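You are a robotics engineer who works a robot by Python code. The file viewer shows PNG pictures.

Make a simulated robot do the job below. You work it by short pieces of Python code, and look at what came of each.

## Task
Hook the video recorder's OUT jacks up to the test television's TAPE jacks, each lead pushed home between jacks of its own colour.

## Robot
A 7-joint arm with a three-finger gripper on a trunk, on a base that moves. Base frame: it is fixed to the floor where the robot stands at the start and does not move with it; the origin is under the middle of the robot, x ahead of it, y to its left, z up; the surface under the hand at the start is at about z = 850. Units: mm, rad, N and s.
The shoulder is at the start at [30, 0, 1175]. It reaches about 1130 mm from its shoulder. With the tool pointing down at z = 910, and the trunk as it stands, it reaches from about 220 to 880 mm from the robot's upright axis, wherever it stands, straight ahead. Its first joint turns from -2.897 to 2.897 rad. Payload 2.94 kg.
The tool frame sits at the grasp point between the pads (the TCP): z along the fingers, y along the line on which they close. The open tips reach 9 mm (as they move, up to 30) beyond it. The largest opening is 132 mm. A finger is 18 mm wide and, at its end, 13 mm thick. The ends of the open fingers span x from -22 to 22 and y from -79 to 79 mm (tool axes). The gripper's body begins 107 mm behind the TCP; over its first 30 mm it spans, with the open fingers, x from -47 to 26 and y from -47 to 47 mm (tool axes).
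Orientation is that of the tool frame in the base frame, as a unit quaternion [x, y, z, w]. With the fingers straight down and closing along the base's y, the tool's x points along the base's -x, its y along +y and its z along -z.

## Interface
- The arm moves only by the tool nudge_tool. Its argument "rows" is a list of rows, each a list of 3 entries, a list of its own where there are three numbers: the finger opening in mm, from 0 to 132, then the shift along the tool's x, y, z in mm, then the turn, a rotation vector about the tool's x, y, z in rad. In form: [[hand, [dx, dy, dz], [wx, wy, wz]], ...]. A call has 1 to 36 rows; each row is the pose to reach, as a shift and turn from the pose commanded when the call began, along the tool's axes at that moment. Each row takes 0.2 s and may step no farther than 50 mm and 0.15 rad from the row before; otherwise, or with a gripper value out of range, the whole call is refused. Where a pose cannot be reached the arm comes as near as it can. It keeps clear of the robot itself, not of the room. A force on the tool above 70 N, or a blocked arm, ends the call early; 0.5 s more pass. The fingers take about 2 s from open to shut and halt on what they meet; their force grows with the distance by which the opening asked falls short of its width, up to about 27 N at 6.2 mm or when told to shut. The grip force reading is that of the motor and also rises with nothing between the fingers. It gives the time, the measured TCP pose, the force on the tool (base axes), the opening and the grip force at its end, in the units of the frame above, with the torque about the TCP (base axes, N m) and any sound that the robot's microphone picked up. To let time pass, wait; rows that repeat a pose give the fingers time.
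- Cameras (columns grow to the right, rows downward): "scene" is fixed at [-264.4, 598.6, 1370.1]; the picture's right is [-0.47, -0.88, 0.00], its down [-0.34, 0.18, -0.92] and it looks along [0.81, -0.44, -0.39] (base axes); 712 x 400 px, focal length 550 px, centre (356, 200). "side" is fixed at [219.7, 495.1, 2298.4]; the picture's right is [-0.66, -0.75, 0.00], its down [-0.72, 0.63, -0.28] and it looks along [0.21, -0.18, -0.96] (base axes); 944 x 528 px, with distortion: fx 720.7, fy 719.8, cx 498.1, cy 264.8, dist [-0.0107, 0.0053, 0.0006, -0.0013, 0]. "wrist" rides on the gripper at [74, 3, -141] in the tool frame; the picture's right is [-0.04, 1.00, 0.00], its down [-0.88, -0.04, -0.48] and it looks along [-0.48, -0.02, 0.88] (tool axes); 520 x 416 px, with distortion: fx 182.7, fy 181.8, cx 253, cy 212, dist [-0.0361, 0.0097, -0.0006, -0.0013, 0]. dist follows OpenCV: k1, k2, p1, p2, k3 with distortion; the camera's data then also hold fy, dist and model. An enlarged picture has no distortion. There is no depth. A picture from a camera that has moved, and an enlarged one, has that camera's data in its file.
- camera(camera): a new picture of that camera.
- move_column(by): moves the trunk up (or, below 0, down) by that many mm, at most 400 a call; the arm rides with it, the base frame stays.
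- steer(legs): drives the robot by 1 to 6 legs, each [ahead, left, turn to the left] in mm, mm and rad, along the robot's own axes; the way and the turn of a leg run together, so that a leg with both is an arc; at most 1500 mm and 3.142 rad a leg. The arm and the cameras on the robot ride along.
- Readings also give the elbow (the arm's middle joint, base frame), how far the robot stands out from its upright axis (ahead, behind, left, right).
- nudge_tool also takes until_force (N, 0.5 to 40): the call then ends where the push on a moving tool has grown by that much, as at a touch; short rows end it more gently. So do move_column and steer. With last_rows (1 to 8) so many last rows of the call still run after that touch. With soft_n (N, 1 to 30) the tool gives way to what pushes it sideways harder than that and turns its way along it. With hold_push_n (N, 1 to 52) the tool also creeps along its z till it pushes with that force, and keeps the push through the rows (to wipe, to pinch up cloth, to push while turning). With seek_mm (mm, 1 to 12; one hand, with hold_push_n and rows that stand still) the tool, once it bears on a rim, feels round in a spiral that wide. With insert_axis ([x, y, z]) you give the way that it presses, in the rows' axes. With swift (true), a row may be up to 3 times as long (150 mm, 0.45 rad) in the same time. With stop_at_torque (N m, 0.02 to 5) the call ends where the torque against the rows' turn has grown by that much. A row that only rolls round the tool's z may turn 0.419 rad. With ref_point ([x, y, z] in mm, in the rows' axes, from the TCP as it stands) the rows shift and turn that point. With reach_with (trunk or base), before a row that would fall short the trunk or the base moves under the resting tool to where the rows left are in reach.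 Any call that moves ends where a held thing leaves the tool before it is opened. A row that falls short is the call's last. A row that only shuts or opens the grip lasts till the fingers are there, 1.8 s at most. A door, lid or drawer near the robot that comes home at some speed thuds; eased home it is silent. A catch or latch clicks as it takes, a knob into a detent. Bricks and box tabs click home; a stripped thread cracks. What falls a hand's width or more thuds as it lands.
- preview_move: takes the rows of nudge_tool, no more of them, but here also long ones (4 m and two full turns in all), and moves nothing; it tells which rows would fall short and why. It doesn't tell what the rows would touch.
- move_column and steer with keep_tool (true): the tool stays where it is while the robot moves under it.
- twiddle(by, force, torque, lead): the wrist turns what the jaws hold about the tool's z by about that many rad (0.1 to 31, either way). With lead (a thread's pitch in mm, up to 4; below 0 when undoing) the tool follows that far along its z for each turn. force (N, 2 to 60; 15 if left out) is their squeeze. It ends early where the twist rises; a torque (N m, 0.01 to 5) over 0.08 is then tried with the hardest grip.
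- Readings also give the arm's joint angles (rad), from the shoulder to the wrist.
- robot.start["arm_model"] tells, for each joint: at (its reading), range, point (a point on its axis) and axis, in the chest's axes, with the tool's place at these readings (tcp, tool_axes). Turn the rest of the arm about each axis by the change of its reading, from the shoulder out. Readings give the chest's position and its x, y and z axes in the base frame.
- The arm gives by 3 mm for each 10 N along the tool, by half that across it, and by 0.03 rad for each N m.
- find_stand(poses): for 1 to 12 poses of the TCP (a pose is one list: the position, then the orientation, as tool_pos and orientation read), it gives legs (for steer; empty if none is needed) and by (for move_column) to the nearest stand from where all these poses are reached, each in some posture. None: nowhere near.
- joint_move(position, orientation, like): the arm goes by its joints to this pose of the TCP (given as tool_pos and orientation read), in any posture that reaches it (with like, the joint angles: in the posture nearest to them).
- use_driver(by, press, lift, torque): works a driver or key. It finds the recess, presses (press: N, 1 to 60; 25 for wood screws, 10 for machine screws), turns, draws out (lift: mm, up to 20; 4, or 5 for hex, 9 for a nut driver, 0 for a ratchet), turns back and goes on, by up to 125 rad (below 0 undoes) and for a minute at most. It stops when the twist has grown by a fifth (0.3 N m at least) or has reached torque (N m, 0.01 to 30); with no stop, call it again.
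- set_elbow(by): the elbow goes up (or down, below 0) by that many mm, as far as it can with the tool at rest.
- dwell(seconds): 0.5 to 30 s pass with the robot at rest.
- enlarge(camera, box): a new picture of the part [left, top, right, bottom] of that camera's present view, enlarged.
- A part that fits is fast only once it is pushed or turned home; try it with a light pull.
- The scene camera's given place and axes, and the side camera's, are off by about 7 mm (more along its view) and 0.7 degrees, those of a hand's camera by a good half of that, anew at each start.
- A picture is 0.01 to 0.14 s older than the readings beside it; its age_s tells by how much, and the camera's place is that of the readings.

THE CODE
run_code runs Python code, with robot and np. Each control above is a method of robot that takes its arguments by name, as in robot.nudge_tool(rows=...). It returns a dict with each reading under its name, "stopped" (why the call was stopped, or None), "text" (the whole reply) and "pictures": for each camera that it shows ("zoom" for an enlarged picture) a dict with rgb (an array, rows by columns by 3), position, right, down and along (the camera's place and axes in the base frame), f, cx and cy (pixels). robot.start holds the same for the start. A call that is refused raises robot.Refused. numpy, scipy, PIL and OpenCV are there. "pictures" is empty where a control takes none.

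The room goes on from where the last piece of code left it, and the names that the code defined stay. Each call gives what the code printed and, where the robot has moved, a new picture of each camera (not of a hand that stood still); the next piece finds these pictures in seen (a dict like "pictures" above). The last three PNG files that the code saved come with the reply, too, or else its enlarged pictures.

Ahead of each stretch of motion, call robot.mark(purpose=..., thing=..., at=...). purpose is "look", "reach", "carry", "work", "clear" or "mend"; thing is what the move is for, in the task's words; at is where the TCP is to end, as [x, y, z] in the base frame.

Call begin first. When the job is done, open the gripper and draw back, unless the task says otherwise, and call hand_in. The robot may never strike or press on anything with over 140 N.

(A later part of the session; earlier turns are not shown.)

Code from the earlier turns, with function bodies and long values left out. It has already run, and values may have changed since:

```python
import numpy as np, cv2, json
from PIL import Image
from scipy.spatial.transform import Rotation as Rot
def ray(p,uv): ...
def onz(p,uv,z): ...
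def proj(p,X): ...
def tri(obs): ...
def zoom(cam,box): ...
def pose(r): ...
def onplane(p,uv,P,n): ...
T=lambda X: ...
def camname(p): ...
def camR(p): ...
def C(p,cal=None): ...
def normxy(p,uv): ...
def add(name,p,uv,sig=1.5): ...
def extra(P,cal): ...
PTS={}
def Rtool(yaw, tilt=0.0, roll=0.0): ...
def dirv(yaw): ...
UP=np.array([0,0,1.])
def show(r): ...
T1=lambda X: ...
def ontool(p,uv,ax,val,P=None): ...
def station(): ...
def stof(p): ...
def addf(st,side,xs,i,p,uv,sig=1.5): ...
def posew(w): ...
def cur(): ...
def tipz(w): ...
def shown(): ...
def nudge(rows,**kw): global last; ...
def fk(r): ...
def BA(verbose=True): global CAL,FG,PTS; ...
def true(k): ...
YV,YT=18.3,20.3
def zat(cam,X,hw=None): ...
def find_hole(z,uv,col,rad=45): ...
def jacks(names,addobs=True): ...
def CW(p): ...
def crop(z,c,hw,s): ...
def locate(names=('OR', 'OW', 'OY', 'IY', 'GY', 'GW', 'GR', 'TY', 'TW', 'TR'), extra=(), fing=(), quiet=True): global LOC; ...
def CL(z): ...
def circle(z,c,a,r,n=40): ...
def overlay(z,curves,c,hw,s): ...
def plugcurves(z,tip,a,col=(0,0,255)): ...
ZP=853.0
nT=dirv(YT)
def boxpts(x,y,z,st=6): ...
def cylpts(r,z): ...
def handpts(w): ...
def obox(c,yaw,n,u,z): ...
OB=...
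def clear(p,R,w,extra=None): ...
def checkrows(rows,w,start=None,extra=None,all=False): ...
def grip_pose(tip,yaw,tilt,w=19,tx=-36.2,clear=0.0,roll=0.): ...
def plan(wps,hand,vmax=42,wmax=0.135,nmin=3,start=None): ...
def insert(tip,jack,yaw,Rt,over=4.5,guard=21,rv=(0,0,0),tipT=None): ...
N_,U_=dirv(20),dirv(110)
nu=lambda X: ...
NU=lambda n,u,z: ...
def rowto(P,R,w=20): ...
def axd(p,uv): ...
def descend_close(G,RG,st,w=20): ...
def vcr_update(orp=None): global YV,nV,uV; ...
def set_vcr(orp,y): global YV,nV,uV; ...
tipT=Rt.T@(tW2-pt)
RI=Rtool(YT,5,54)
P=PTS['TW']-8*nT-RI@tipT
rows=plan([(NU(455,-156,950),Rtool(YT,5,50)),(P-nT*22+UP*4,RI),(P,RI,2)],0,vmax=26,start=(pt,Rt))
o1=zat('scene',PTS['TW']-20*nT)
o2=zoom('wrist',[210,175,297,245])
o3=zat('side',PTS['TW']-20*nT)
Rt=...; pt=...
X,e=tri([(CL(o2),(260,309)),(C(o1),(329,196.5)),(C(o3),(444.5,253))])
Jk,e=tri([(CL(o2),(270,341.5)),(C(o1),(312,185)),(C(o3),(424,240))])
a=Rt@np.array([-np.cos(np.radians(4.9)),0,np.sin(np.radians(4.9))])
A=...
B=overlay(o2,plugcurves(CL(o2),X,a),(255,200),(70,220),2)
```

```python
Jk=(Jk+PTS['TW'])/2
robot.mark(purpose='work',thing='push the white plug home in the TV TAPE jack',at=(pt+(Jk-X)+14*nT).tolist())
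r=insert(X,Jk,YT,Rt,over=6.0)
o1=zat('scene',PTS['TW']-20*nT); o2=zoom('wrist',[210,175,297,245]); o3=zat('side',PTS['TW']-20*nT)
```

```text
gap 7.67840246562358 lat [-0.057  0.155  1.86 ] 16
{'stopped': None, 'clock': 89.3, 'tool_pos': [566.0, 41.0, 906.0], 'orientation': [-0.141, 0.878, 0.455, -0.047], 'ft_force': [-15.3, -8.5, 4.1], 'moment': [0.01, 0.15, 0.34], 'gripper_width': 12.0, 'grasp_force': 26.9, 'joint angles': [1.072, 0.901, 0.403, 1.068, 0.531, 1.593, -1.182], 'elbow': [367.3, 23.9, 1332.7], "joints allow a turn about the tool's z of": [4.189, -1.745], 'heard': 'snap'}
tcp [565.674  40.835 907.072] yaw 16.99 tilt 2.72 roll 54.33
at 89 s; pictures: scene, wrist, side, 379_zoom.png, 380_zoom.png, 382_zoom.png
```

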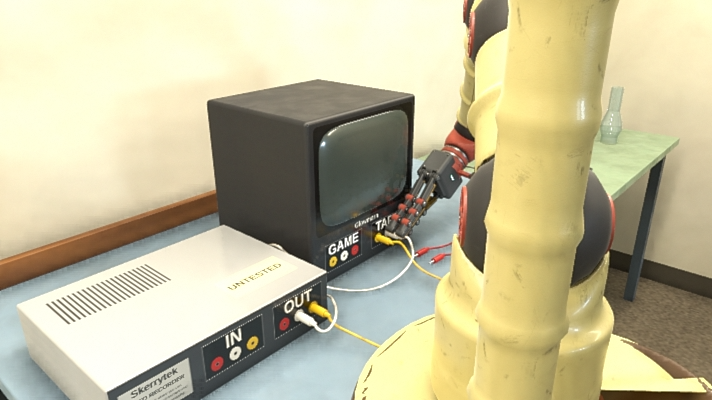

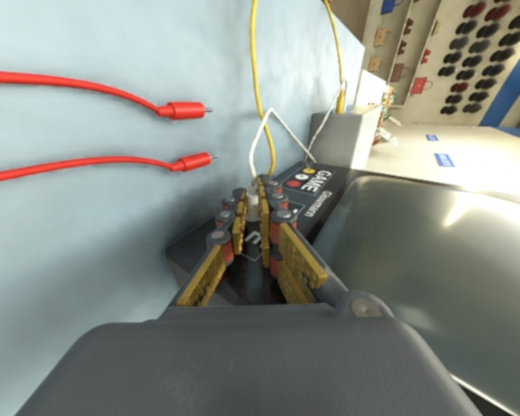

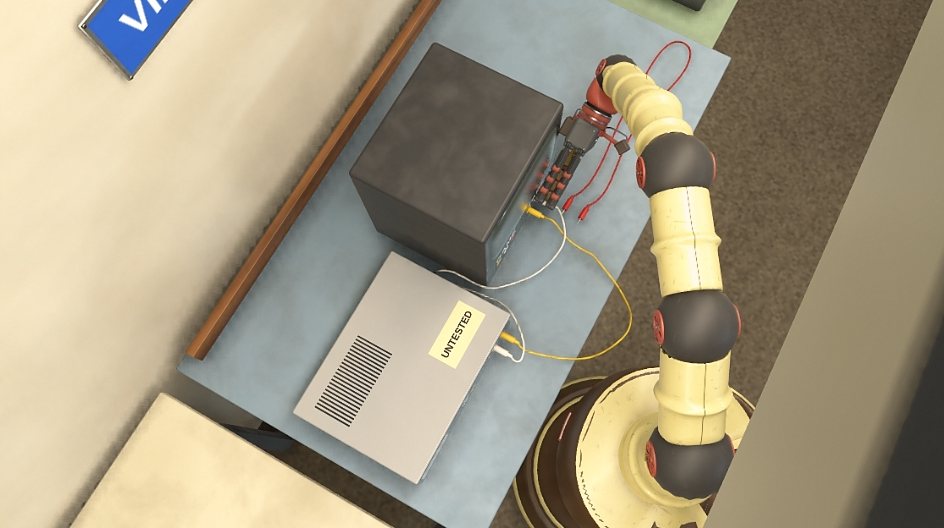

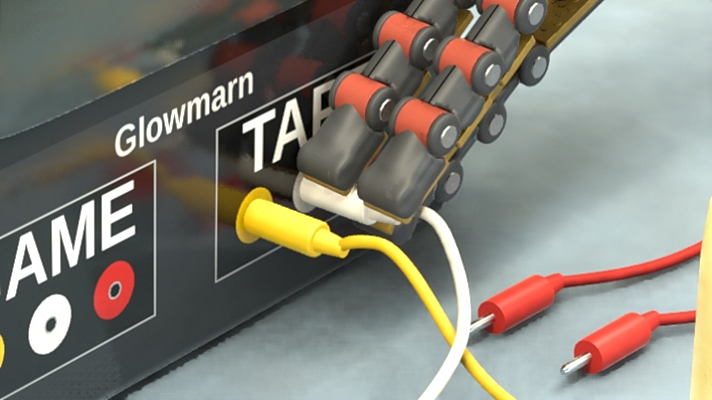

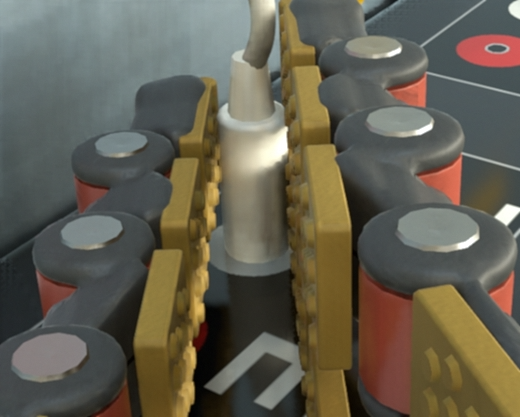

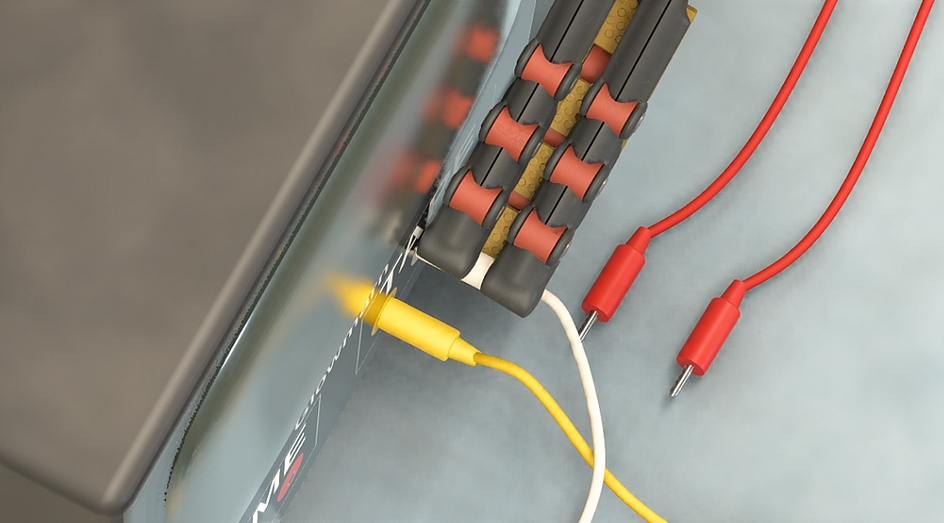

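```python
pt=pt+(Jk-X)+14*nT
robot.mark(purpose='work',thing='light pull on the white plug',at=(pt-nT).tolist())
r=nudge([[0,(Rt.T@(-nT*q)).tolist(),[0,0,0]] for q in (3.2,6.2,7.8,7.8,7.8)])
o1=zat('scene',PTS['TW']-20*nT); o2=zoom('wrist',[210,175,297,245])
tR=onz(C(o3),(580,341),ZP); eR=onz(C(o3),(645,229),ZP); print(tR,PTS['R1t'],np.degrees(np.arctan2(*(PTS['R1t']-eR)[1::-1])))
OB['pTY']=obox(PTS['TY'],YT,(-40,0),(-6,6),(883,895)); OB['pTW']=obox(PTS['TW'],YT,(-62,0),(-6,8),(878,895))
G0,RG,_=grip_pose(PTS['R1t'],107.7,5,tx=-36.8,roll=-1); print(nu(G0),clear(G0,RG,20))
G=G0+UP*20-N_*5
st=(pt-nT*1.0,Rt); zt=Rt[:,2]
rows=plan([(pt-zt*20-nT*8,Rt,2),(NU(500,-188,935),Rtool(30,5,46)),(NU(480,-190,940),Rtool(75,5,15)),(G+UP*14-N_*6,Rtool(105,5,-1)),(G,RG,1.5)],20,vmax=30,start=st)
checkrows(rows,20,st);checkrows(rows[4:],20,st); print(robot.preview_move(rows=rows)['text'])
```

```text
{'stopped': None, 'clock': 90.4, 'tool_pos': [565.5, 41.3, 905.7], 'orientation': [-0.138, 0.879, 0.454, -0.04], 'ft_force': [3.3, 0.3, 1.2], 'mean force': [2.48, 0.04, 1.84], 'moment': [0.04, -0.07, -0.06], 'gripper_width': 12.0, 'grasp_force': 26.9, 'joint angles': [1.08, 0.881, 0.414, 1.087, 0.539, 1.578, -1.194], 'elbow': [359.8, 22.4, 1339.2], "joints allow a turn about the tool's z of": [4.189, -1.745]}
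tcp [563.909  41.312 906.468] yaw 16.13 tilt 3.18 roll 54.18
[524.874  39.944 853.   ] [525.365  41.238 852.954] 108.06169860487272
[ 505.712 -180.295  881.202] {'tv': (17.5, 'body'), 'screen': (11.5, 'body'), 'vcr': (266.2, 'box'), 'table': (-0.1, 'tips'), 'rail': (451.5, 'fing'), 'wall': (482.5, 'body'), 'pTY': (55.4, 'fing'), 'pTW': (18.1, 'fing')}
22 rows {'tv': (2.9, 'tips', 0), 'screen': (2.8, 'fing', 0), 'vcr': (236.9, 'tips', 0), 'table': (19.9, 'tips', 21), 'rail': (423.9, 'box', 0), 'wall': (442.0, 'wrist', 10), 'pTY': (11.5, 'tips', 0), 'pTW': (-1.3, 'tips', 0)}
18 rows {'tv': (7.6, 'wrist', 9), 'screen': (15.3, 'body', 11), 'vcr': (264.5, 'tips', 0), 'table': (19.9, 'tips', 17), 'rail': (453.8, 'box', 0), 'wall': (442.0, 'wrist', 6), 'pTY': (48.4, 'tips', 0), 'pTW': (20.4, 'tips', 17)}
every row is in reach
at 90 s; pictures: scene, wrist, side, 387_zoom.png, 388_zoom.png
```

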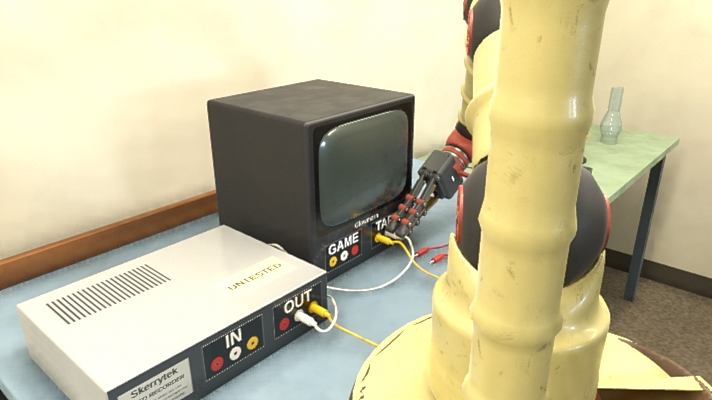

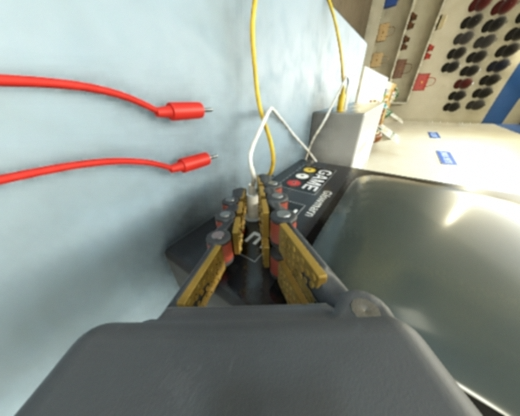

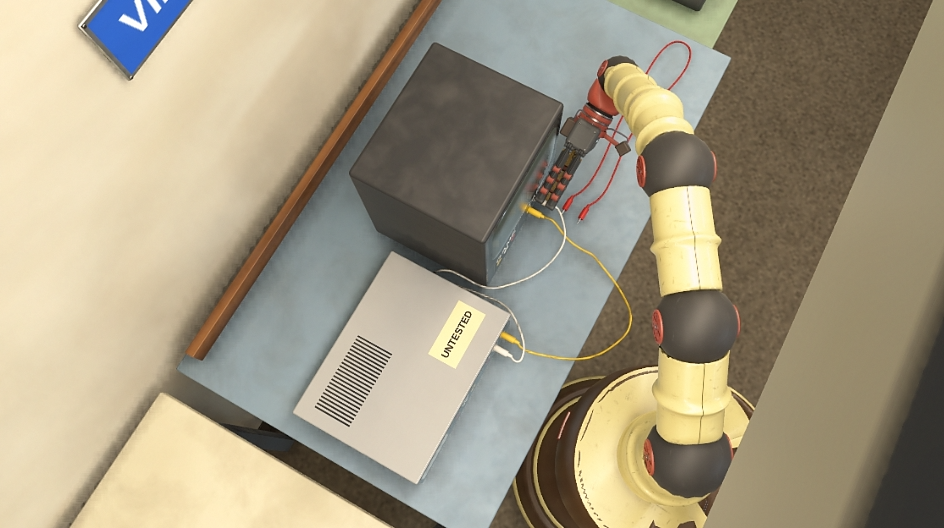

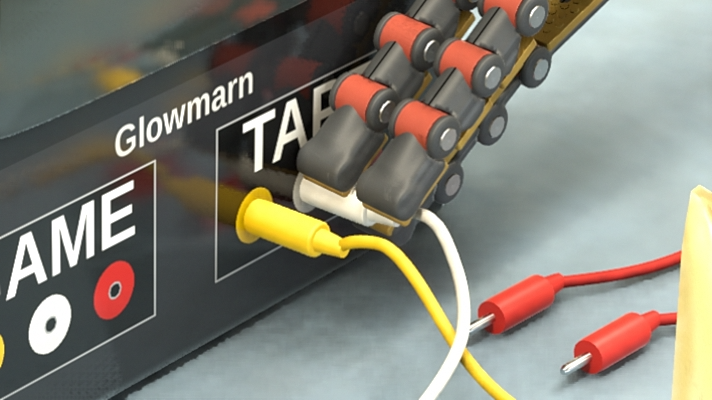

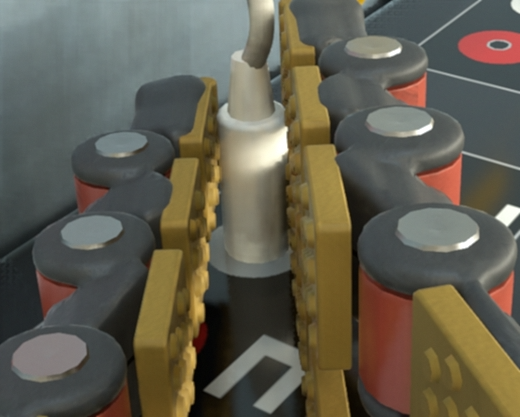

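```python
rows=plan([(pt-zt*20-nT*8,Rt,2),(NU(498,-188,935),Rtool(25,5,42)),(NU(478,-190,938),Rtool(64,5,7)),(G+UP*14-N_*6,Rtool(104,5,-1)),(G,RG,1.5)],20,vmax=30,start=st)
checkrows(rows[4:],20,st)
def minclear(rows,st,w,keys=('tv','screen')): return min(min(clear(st[0]+st[1]@r[1],st[1]@Rot.from_rotvec(r[2]).as_matrix(),w)[k][0] for k in keys) for r in rows)
assert minclear(rows[4:],st,20)>14
robot.mark(purpose='clear',thing='white plug in the TV TAPE jack',at=pt.tolist())
robot.nudge_tool(rows=[[20,[0,0,0],[0,0,0]]])
robot.mark(purpose='reach',thing='red lead, first plug',at=G0.tolist())
nudge(rows)
o1=zat('scene',PTS['R1t']+UP*35-U_*10); o2=zoom('wrist',[210,160,297,230]); o3=zat('side',PTS['R1t'])
```

```text
18 rows {'tv': (22.5, 'body', 17), 'screen': (16.5, 'body', 17), 'vcr': (266.5, 'tips', 0), 'table': (19.9, 'tips', 17), 'rail': (458.9, 'fing', 17), 'wall': (487.0, 'box', 0), 'pTY': (49.1, 'tips', 0), 'pTW': (20.4, 'tips', 17)}
{'stopped': None, 'clock': 96.3, 'tool_pos': [533.9, 7.1, 903.6], 'orientation': [0.807, -0.589, -0.027, -0.033], 'ft_force': [-0.6, 0.0, 0.6], 'moment': [-0.02, -0.03, -0.02], 'gripper_width': 19.3, 'grasp_force': 0.0, 'joint angles': [0.951, 0.316, 0.667, 1.508, 0.112, 0.696, -2.487], 'elbow': [284.9, 125.8, 1476.4], "joints allow a turn about the tool's z of": [5.411, -0.524]}
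tcp [531.78    5.142 903.414] yaw 107.82 tilt 4.57 roll -1.05
at 96 s; pictures: scene, wrist, side, 395_zoom.png, 396_zoom.png, 398_zoom.png
```

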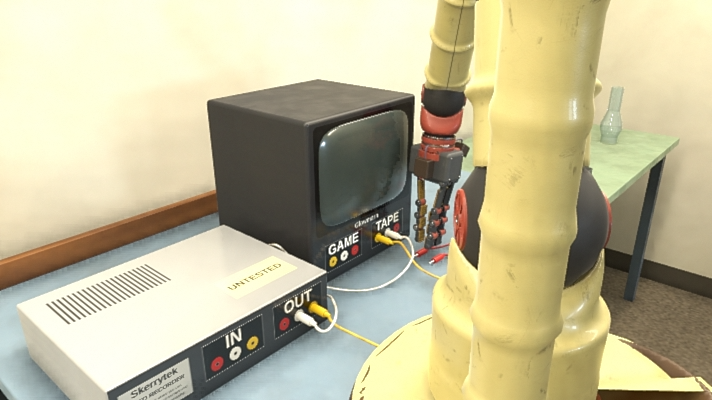

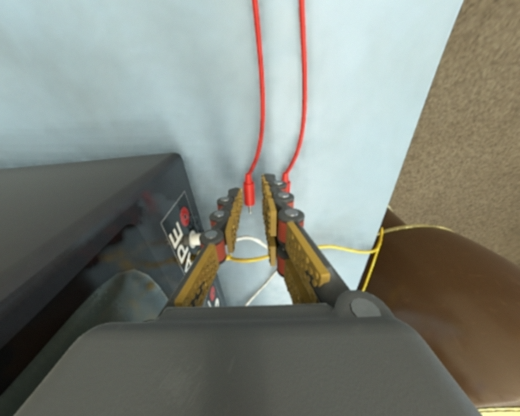

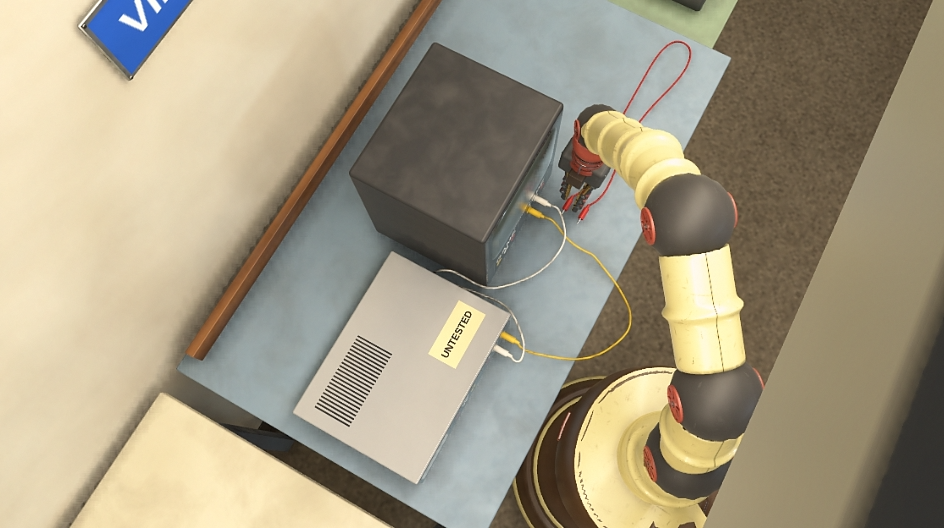

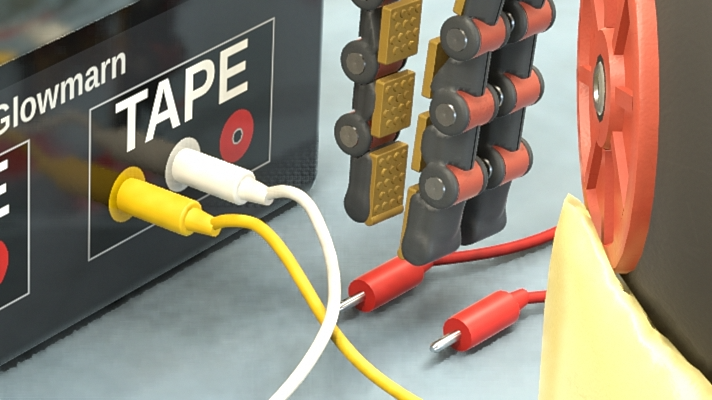

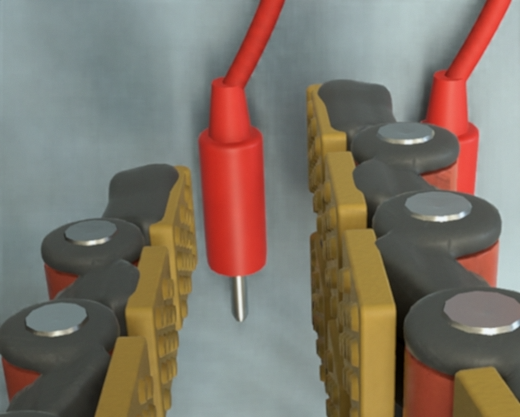

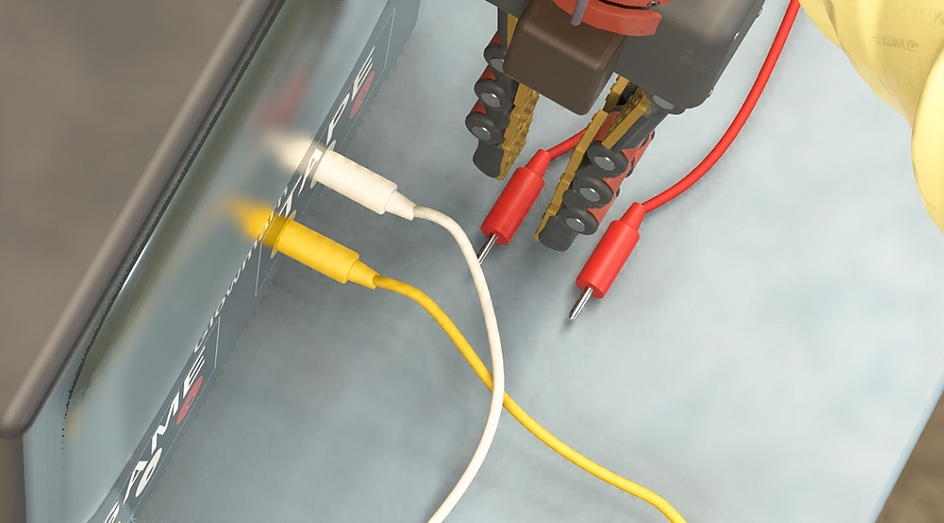

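```python
pt,Rt=locate(names=('TR',),extra=[(PTS['R1t'],o2,(241,321))],fing=[(1,-1,0,o1,(435,189)),(1,-1,1,o1,(446,115)),(1,-1,2,o1,(456,40)),(-1,-1,0,o1,(349,136)),(-1,-1,1,o1,(356,63)),(1,-1,0,o3,(577,224)),(1,-1,1,o3,(590,194)),(1,-1,2,o3,(604,163)),(-1,-1,0,o3,(482,131)),(-1,-1,1,o3,(490,99))])
t2=onz(CL(o2),(241,321),ZP); e2=onz(CL(o2),(229,81),ZP); yw=np.degrees(np.arctan2(*(t2-e2)[1::-1])); print(t2,yw,np.linalg.norm(t2-e2))
G0,RG,zc=grip_pose(t2,yw,5,tx=-36.7,roll=-0.7,clear=-0.9,w=19.5); print(G0,zc,Rt.T@(G0-pt),clear(G0,RG,20))
assert abs(yw-107.7)<2 and np.linalg.norm(G0-pt)<27
descend_close(G0,RG,(pt,Rt))
o1=zat('scene',PTS['R1t']+UP*25-U_*10); o2=zoom('wrist',[210,165,297,235]); o3=zat('side',PTS['R1t'])
```

```text
locate ['TR', 'x'] corr [-0.021 -0.614 -0.489] [ 0.01  -0.07   0.017] sd [0.147 0.152 0.197] res [-0.5  2.  -1.3 -0.4 -1.1 -0.8 -1.6 -0.7 -0.9 -0.6  0.2 -0.  -0.1  0.1 -1.5 -0.4 -0.7 -0.5 -0.2 -0.4  0.4  1.3  1.6  0.4]
[525.084  41.23  853.   ] 107.10667267023483 51.155601370328725
[536.304   3.643 880.247] 30.564116546412873 [ 4.028 -3.612 22.505] {'tv': (17.3, 'body'), 'screen': (11.3, 'body'), 'vcr': (265.6, 'box'), 'table': (-1.0, 'tips'), 'rail': (451.5, 'fing'), 'wall': (482.3, 'body'), 'pTY': (55.3, 'fing'), 'pTW': (17.9, 'fing')}
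{'stopped': None, 'clock': 98.4, 'tool_pos': [536.6, 5.1, 879.9], 'orientation': [0.805, -0.592, -0.036, -0.03], 'ft_force': [0.0, -0.7, 0.7], 'mean force': [-1.24, 0.12, 2.29], 'moment': [-0.01, 0.01, 0.0], 'gripper_width': 11.5, 'grasp_force': 27.3, 'joint angles': [0.948, 0.37, 0.672, 1.475, 0.11, 0.686, -2.473], 'elbow': [299.8, 116.9, 1462.8], "joints allow a turn about the tool's z of": [5.411, -0.524]}
tcp [536.062   4.086 880.374] yaw 107.32 tilt 5.18 roll -0.36
at 98 s; pictures: scene, wrist, side, 405_zoom.png, 406_zoom.png, 408_zoom.png
```

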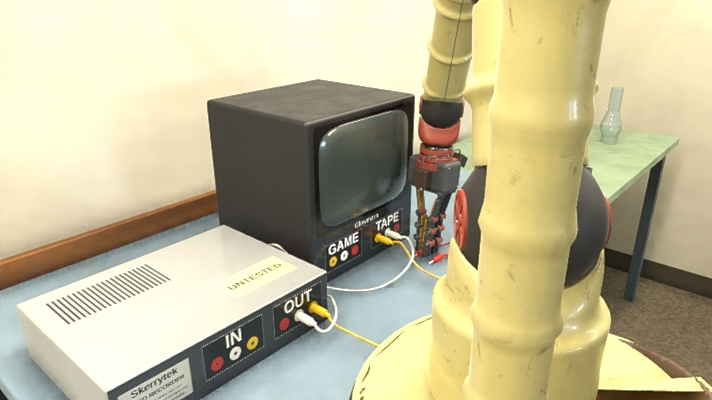

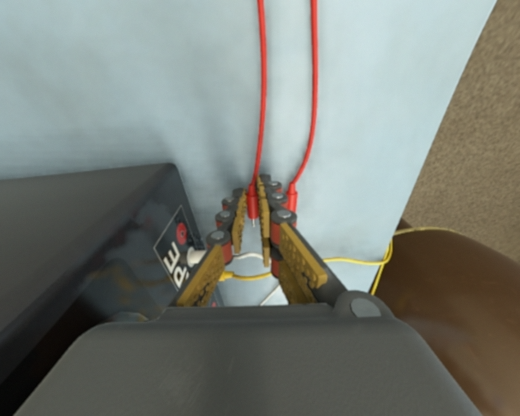

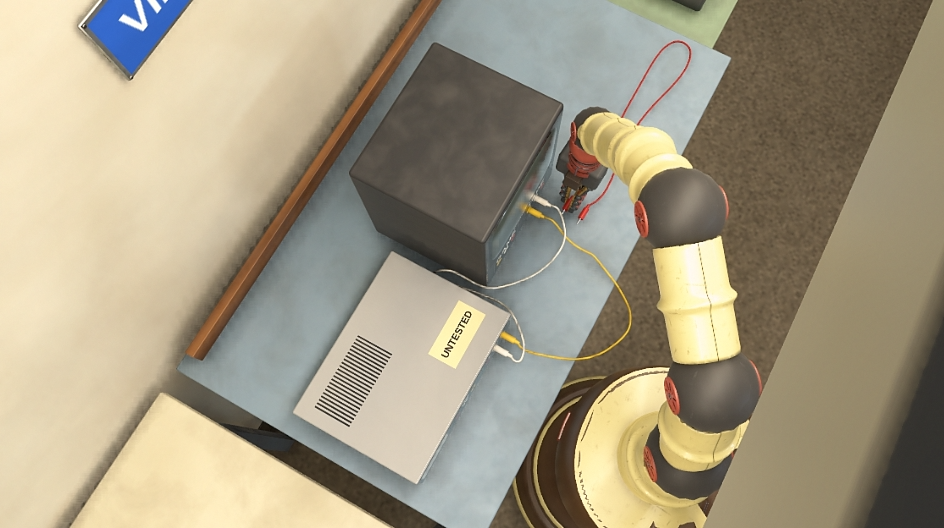

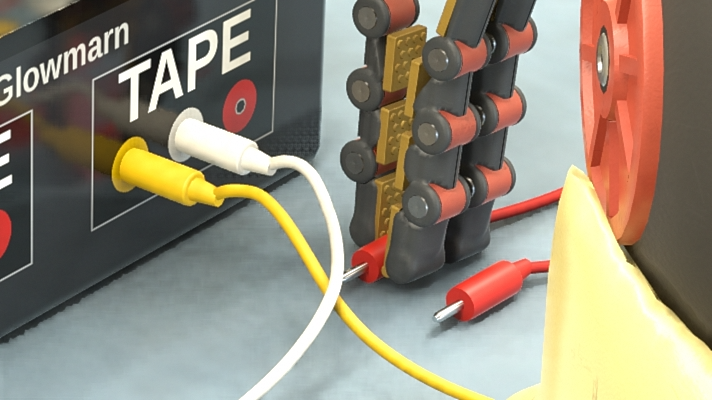

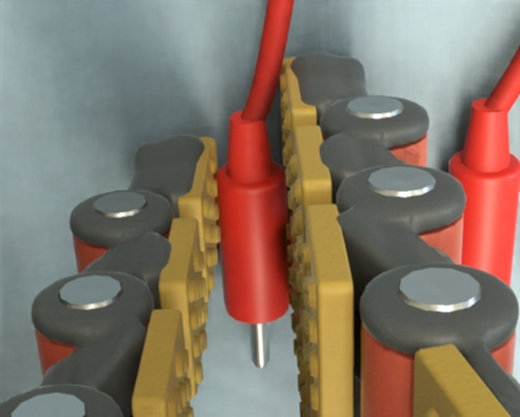

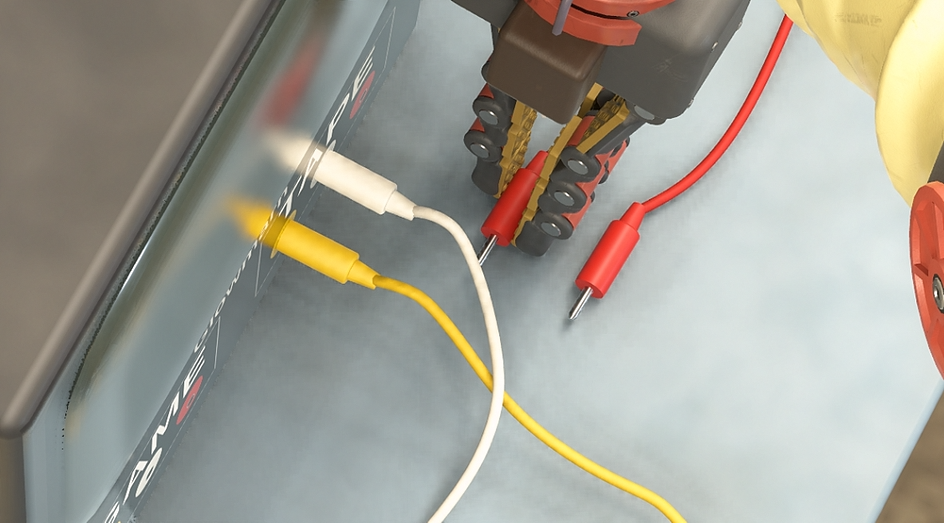

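```python
pt,Rt=locate(names=('TR',),fing=[(1,-1,0,o1,(417,208)),(1,-1,1,o1,(427,135)),(1,-1,2,o1,(438,61)),(-1,-1,0,o1,(355,164)),(-1,-1,1,o1,(361,91)),(-1,-1,2,o1,(367,18)),(1,-1,0,o3,(552,229)),(1,-1,1,o3,(565,198)),(1,-1,2,o3,(577,167)),(-1,-1,0,o3,(480,150)),(-1,-1,1,o3,(489,118))])
tipT=Rt.T@(onz(CL(o2),(261.5,367),ZP)-pt); print(tipT,nu(pt))
RI=Rtool(YT,5.2,45); P=PTS['TR']-8*nT-RI@tipT; print(nu(P),clear(P+22*nT,Rtool(YT,4.3,45),12))
rows=plan([(NU(504,-190,906),Rtool(102,5.2,0),2),(NU(502,-193,920),Rtool(58,5.2,12)),(NU(510,-189,913),Rtool(25,5.2,39)),(P,RI,2)],0,vmax=20,start=(pt,Rt))
checkrows(rows,12,(pt,Rt),tipT)
pv=robot.preview_move(rows=rows)['text']; print(pv)
assert pv.startswith('every') and minclear(rows,(pt,Rt),12)>9
robot.mark(purpose='carry',thing='red lead to the TV TAPE jack',at=P.tolist())
nudge(rows)
o1=zat('scene',PTS['TR']-20*nT); o2=zoom('wrist',[210,175,297,245]); o3=zat('side',PTS['TR']-20*nT)
```

```text
locate ['TR'] corr [ 0.088 -0.306 -0.172] [ 0.006 -0.029  0.012] sd [0.189 0.146 0.178] res [-2.4  0.5 -0.8 -1.  -0.9 -1.  -1.6 -0.8 -0.1 -0.4  0.2  0.3  0.5  0.2 -1.4 -0.4 -1.5 -0.1 -0.2 -0.4  1.   1.   0.9 -0.1]
[-37.018   0.133  30.667] [ 505.109 -179.822  880.203]
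[ 521.346 -184.856  907.91 ] {'tv': (1.5, 'tips'), 'screen': (1.4, 'fing'), 'vcr': (266.9, 'tips'), 'table': (24.9, 'tips'), 'rail': (423.4, 'box'), 'wall': (450.7, 'box'), 'pTY': (37.0, 'tips'), 'pTW': (7.4, 'tips')}
19 rows {'tv': (8.1, 'plug', 18), 'screen': (7.6, 'body', 4), 'vcr': (260.0, 'plug', 0), 'table': (2.9, 'tips', 0), 'rail': (438.1, 'plug', 18), 'wall': (462.4, 'wrist', 10), 'pTY': (38.3, 'tips', 18), 'pTW': (7.5, 'tips', 18)}
every row is in reach
Traceback (most recent call last):
  File "code68", line 8, in <module>
    assert pv.startswith('every') and minclear(rows,(pt,Rt),12)>9
           ^^^^^^^^^^^^^^^^^^^^^^^^^^^^^^^^^^^^^^^^^^^^^^^^^^^^^^
AssertionError
at 98 s; pictures: scene, wrist, side, 411_zoom.png
```

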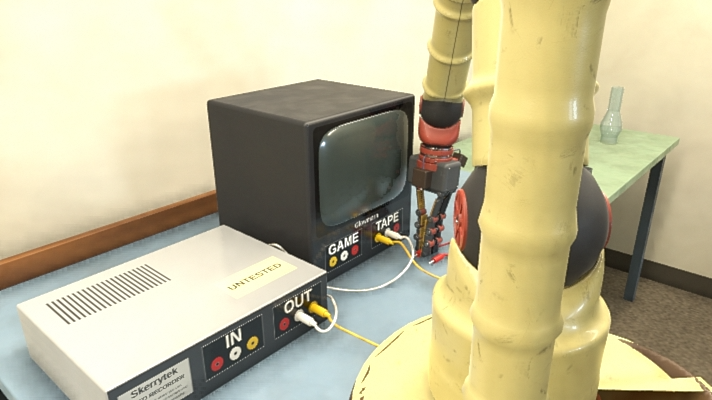

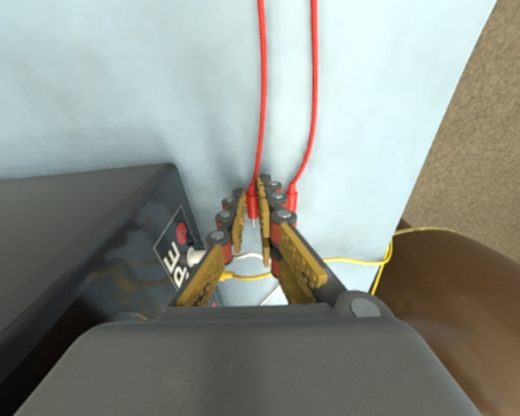

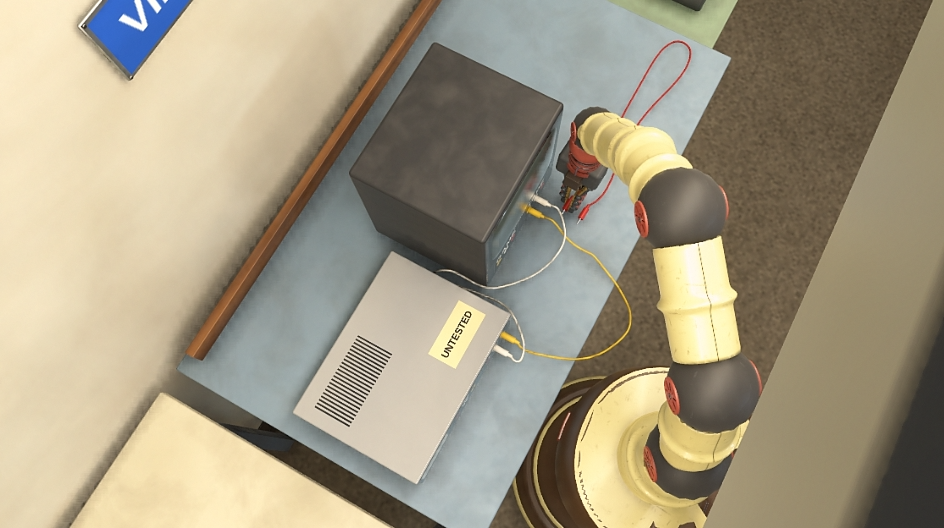

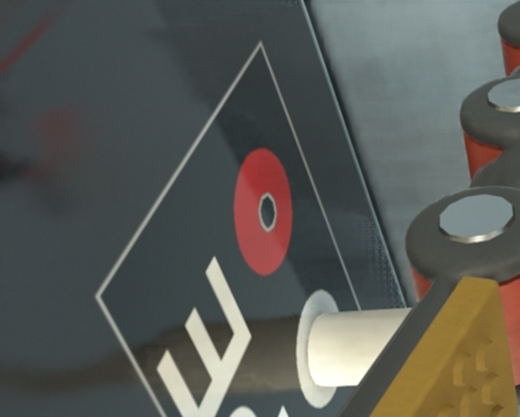

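```python
rows=plan([(NU(501,-190,906),Rtool(103,5.2,-2),2),(NU(496,-194,921),Rtool(58,5.2,7)),(NU(509,-189,914),Rtool(24,5.2,38)),(P,RI,2)],0,vmax=20,start=(pt,Rt))
checkrows(rows,12,(pt,Rt),tipT)
assert minclear(rows,(pt,Rt),12)>9
robot.mark(purpose='carry',thing='red lead to the TV TAPE jack',at=P.tolist())
nudge(rows)
o1=zat('scene',PTS['TR']-20*nT); o2=zoom('wrist',[210,175,297,245]); o3=zat('side',PTS['TR']-20*nT)
```

```text
20 rows {'tv': (8.1, 'plug', 19), 'screen': (11.7, 'body', 0), 'vcr': (260.0, 'plug', 0), 'table': (2.7, 'tips', 0), 'rail': (438.1, 'plug', 19), 'wall': (473.1, 'plug', 19), 'pTY': (38.3, 'tips', 19), 'pTW': (7.5, 'tips', 19)}
{'stopped': None, 'clock': 102.7, 'tool_pos': [554.3, 5.1, 907.2], 'orientation': [-0.146, 0.911, 0.384, -0.024], 'ft_force': [0.2, 0.3, 0.0], 'moment': [0.0, -0.01, -0.01], 'gripper_width': 11.5, 'grasp_force': 27.0, 'joint angles': [1.11, 0.798, 0.435, 1.133, 0.464, 1.454, -1.215], 'elbow': [338.7, 22.3, 1368.3], "joints allow a turn about the tool's z of": [4.189, -1.745]}
tcp [553.29    4.08  908.986] yaw 16.65 tilt 3.81 roll 45.04
at 103 s; pictures: scene, wrist, side, 417_zoom.png, 418_zoom.png, 420_zoom.png
```

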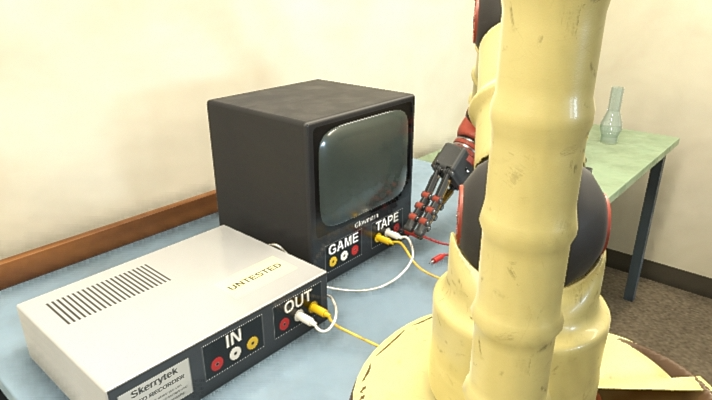

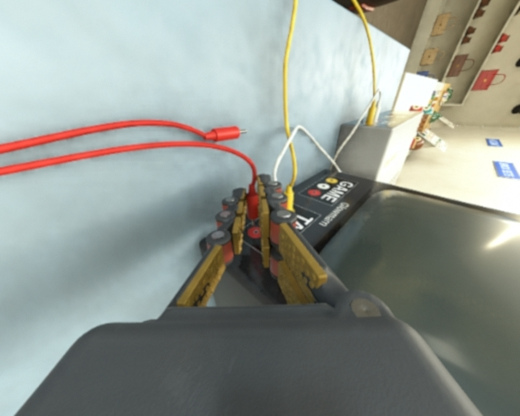

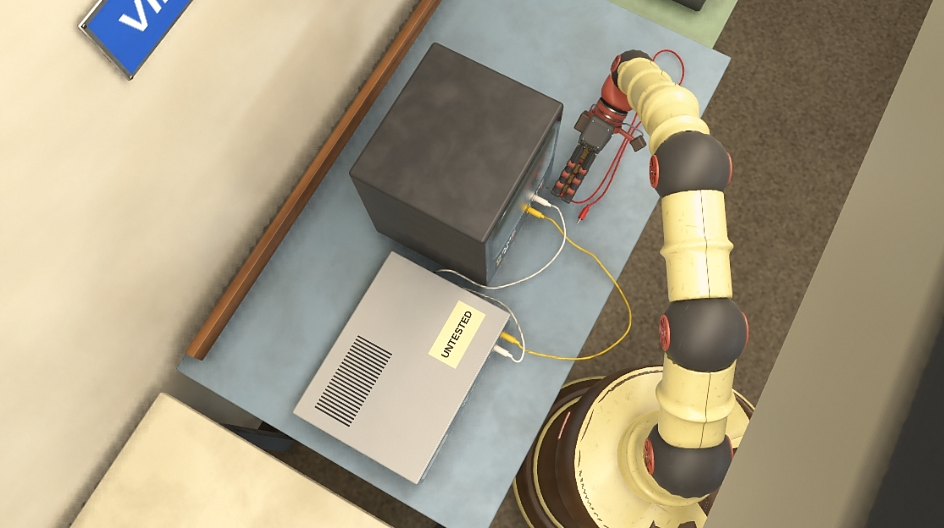

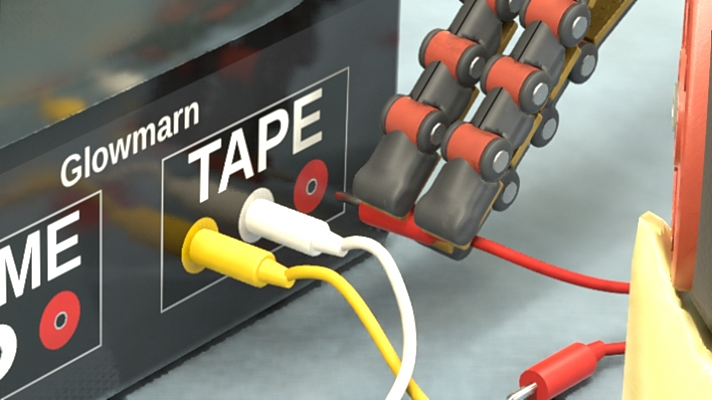

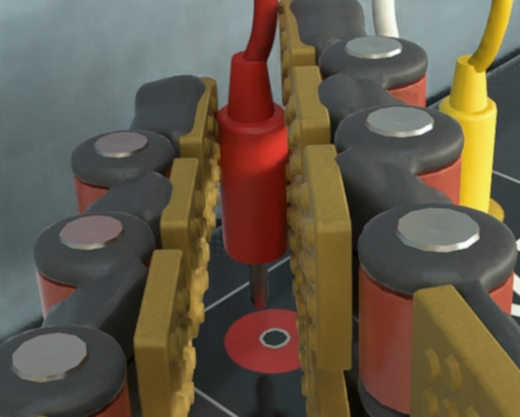

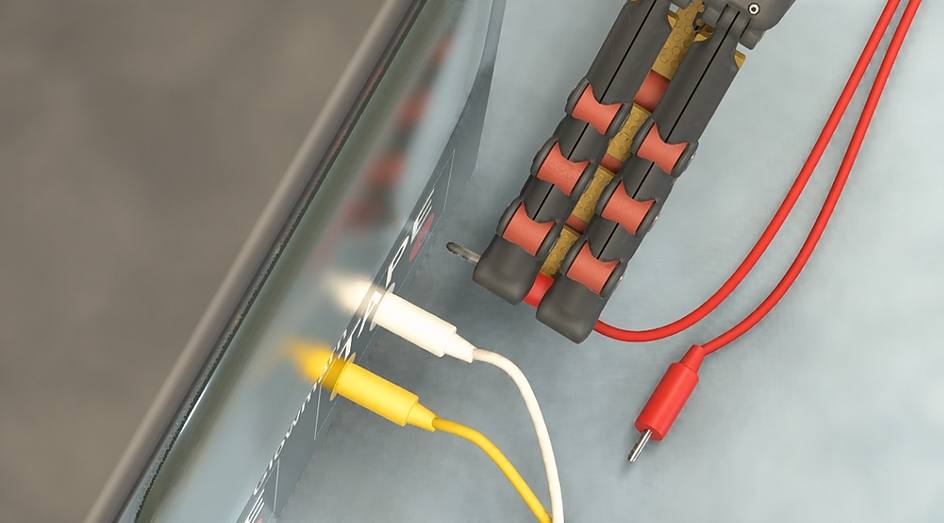

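```python
pt,Rt=locate(names=('GR','GW'),extra=[(PTS['TR'],o2,(275,337.5))],fing=[(1,1,0,o1,(501,162)),(1,1,1,o1,(540,95)),(1,1,2,o1,(579,28)),(-1,1,0,o1,(510,194)),(-1,1,1,o1,(549,129)),(-1,1,2,o1,(588,65))])
X,e=tri([(CL(o2),(260.5,309)),(C(o1),(335,194)),(C(o3),(446,244.5))]);print(X,e,Rt.T@(X-pt),tipT)
Jk,e=tri([(CL(o2),(275,337.5)),(C(o1),(312,187)),(C(o3),(422,238))]);print(Jk,e,PTS['TR'])
a=Rt@np.array([-np.cos(np.radians(5.2)),0,np.sin(np.radians(5.2))]);print(np.degrees(np.arctan2(a[1],a[0])),np.degrees(a[2]))
A=np.vstack([overlay(o1,plugcurves(C(o1),X,a),(400,220),(110,55),4),overlay(o3,plugcurves(C(o3),X,a),(520,285),(110,55),4)])
B=overlay(o2,plugcurves(CL(o2),X,a),(255,200),(70,220),2)
Image.fromarray(np.hstack([A,B])).save('cmp.png')
print(clear(pt+(Jk-X)+14*nT,Rt,12))
```

```text
locate ['GR', 'GW', 'x'] corr [-0.092 -2.232 -1.877] [-0.043 -0.004  0.025] sd [0.193 0.189 0.154] res [-0.6 -0.5 -0.2 -0.8  0.4  1.2 -0.2  0.4  0.5 -0.1  0.7 -0.1 -0.9 -0.8 -0.3 -0.1 -0.1  0.5]
[584.155  34.036 887.68 ] [0.15544005356917787, 0.14858984714985848, 0.16975332436992158] [-37.519  -0.077  31.052] [-37.018   0.133  30.667]
[590.993  39.112 888.681] [0.12345831856057783, 0.285944114264859, 0.3194002411541129] [591.114  39.25  888.78 ]
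20.359878247368744 0.12755973341036558
{'tv': (1.7, 'tips'), 'screen': (2.3, 'fing'), 'vcr': (266.9, 'tips'), 'table': (25.0, 'tips'), 'rail': (426.1, 'box'), 'wall': (453.3, 'box'), 'pTY': (37.0, 'tips'), 'pTW': (7.4, 'tips')}
at 103 s; pictures: cmp.png
```

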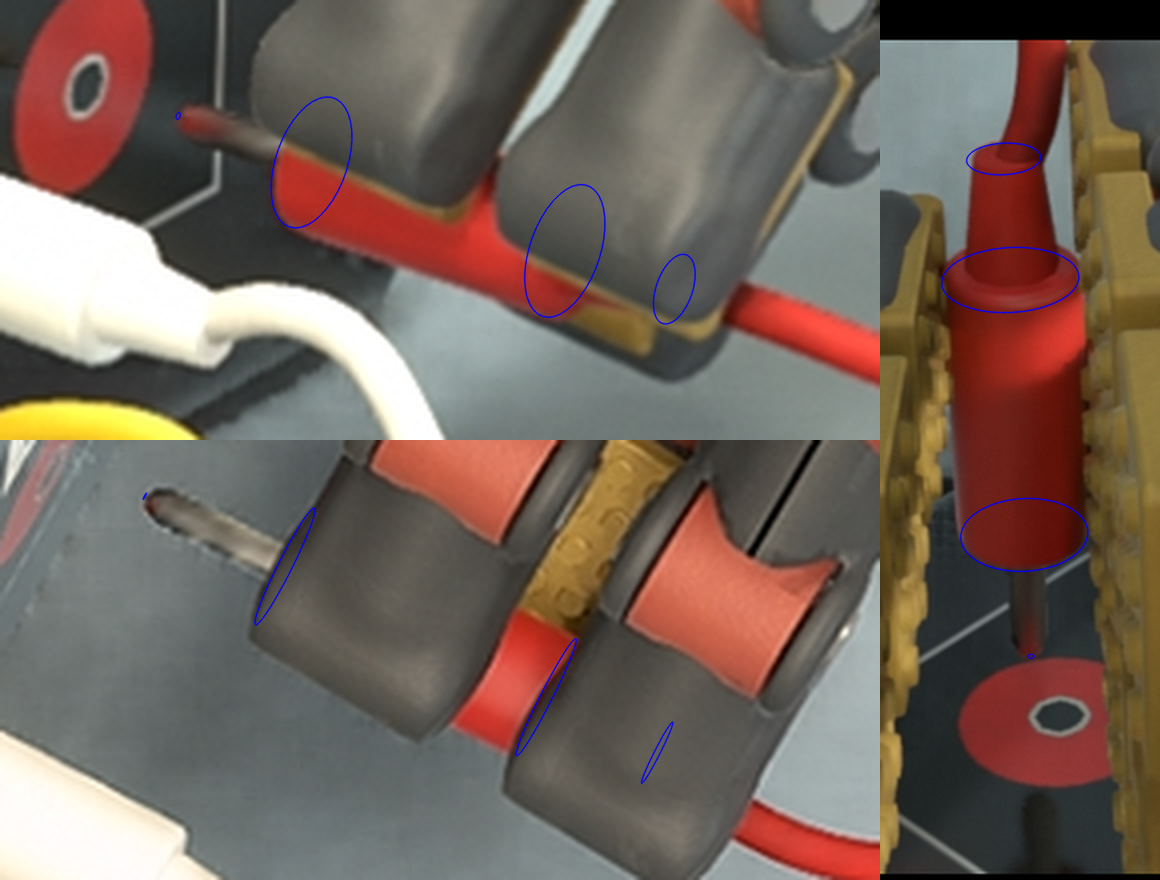

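```python
robot.mark(purpose='work',thing='push the red plug home in the TV TAPE jack',at=(pt+(Jk-X)+14*nT).tolist())
r=insert(X,Jk,YT,Rt,over=5.8)
o1=zat('scene',PTS['TR']-20*nT); o2=zoom('wrist',[210,175,297,245]); o3=zat('side',PTS['TR']-20*nT)
```

```text
gap 8.174699974117816 lat [-0.829  2.241  1.   ] 16
{'stopped': None, 'clock': 106.1, 'tool_pos': [573.7, 16.2, 909.4], 'orientation': [-0.147, 0.91, 0.387, -0.03], 'ft_force': [-14.3, -5.4, 4.4], 'moment': [0.05, 0.12, 0.3], 'gripper_width': 11.5, 'grasp_force': 26.6, 'joint angles': [1.075, 0.84, 0.41, 1.086, 0.476, 1.482, -1.175], 'elbow': [354.6, 28.6, 1357.3], "joints allow a turn about the tool's z of": [4.189, -1.745], 'heard': 'snap'}
tcp [573.472  15.422 909.848] yaw 16.87 tilt 3.46 roll 45.56
at 106 s; pictures: scene, wrist, side, 428_zoom.png, 429_zoom.png, 431_zoom.png
```

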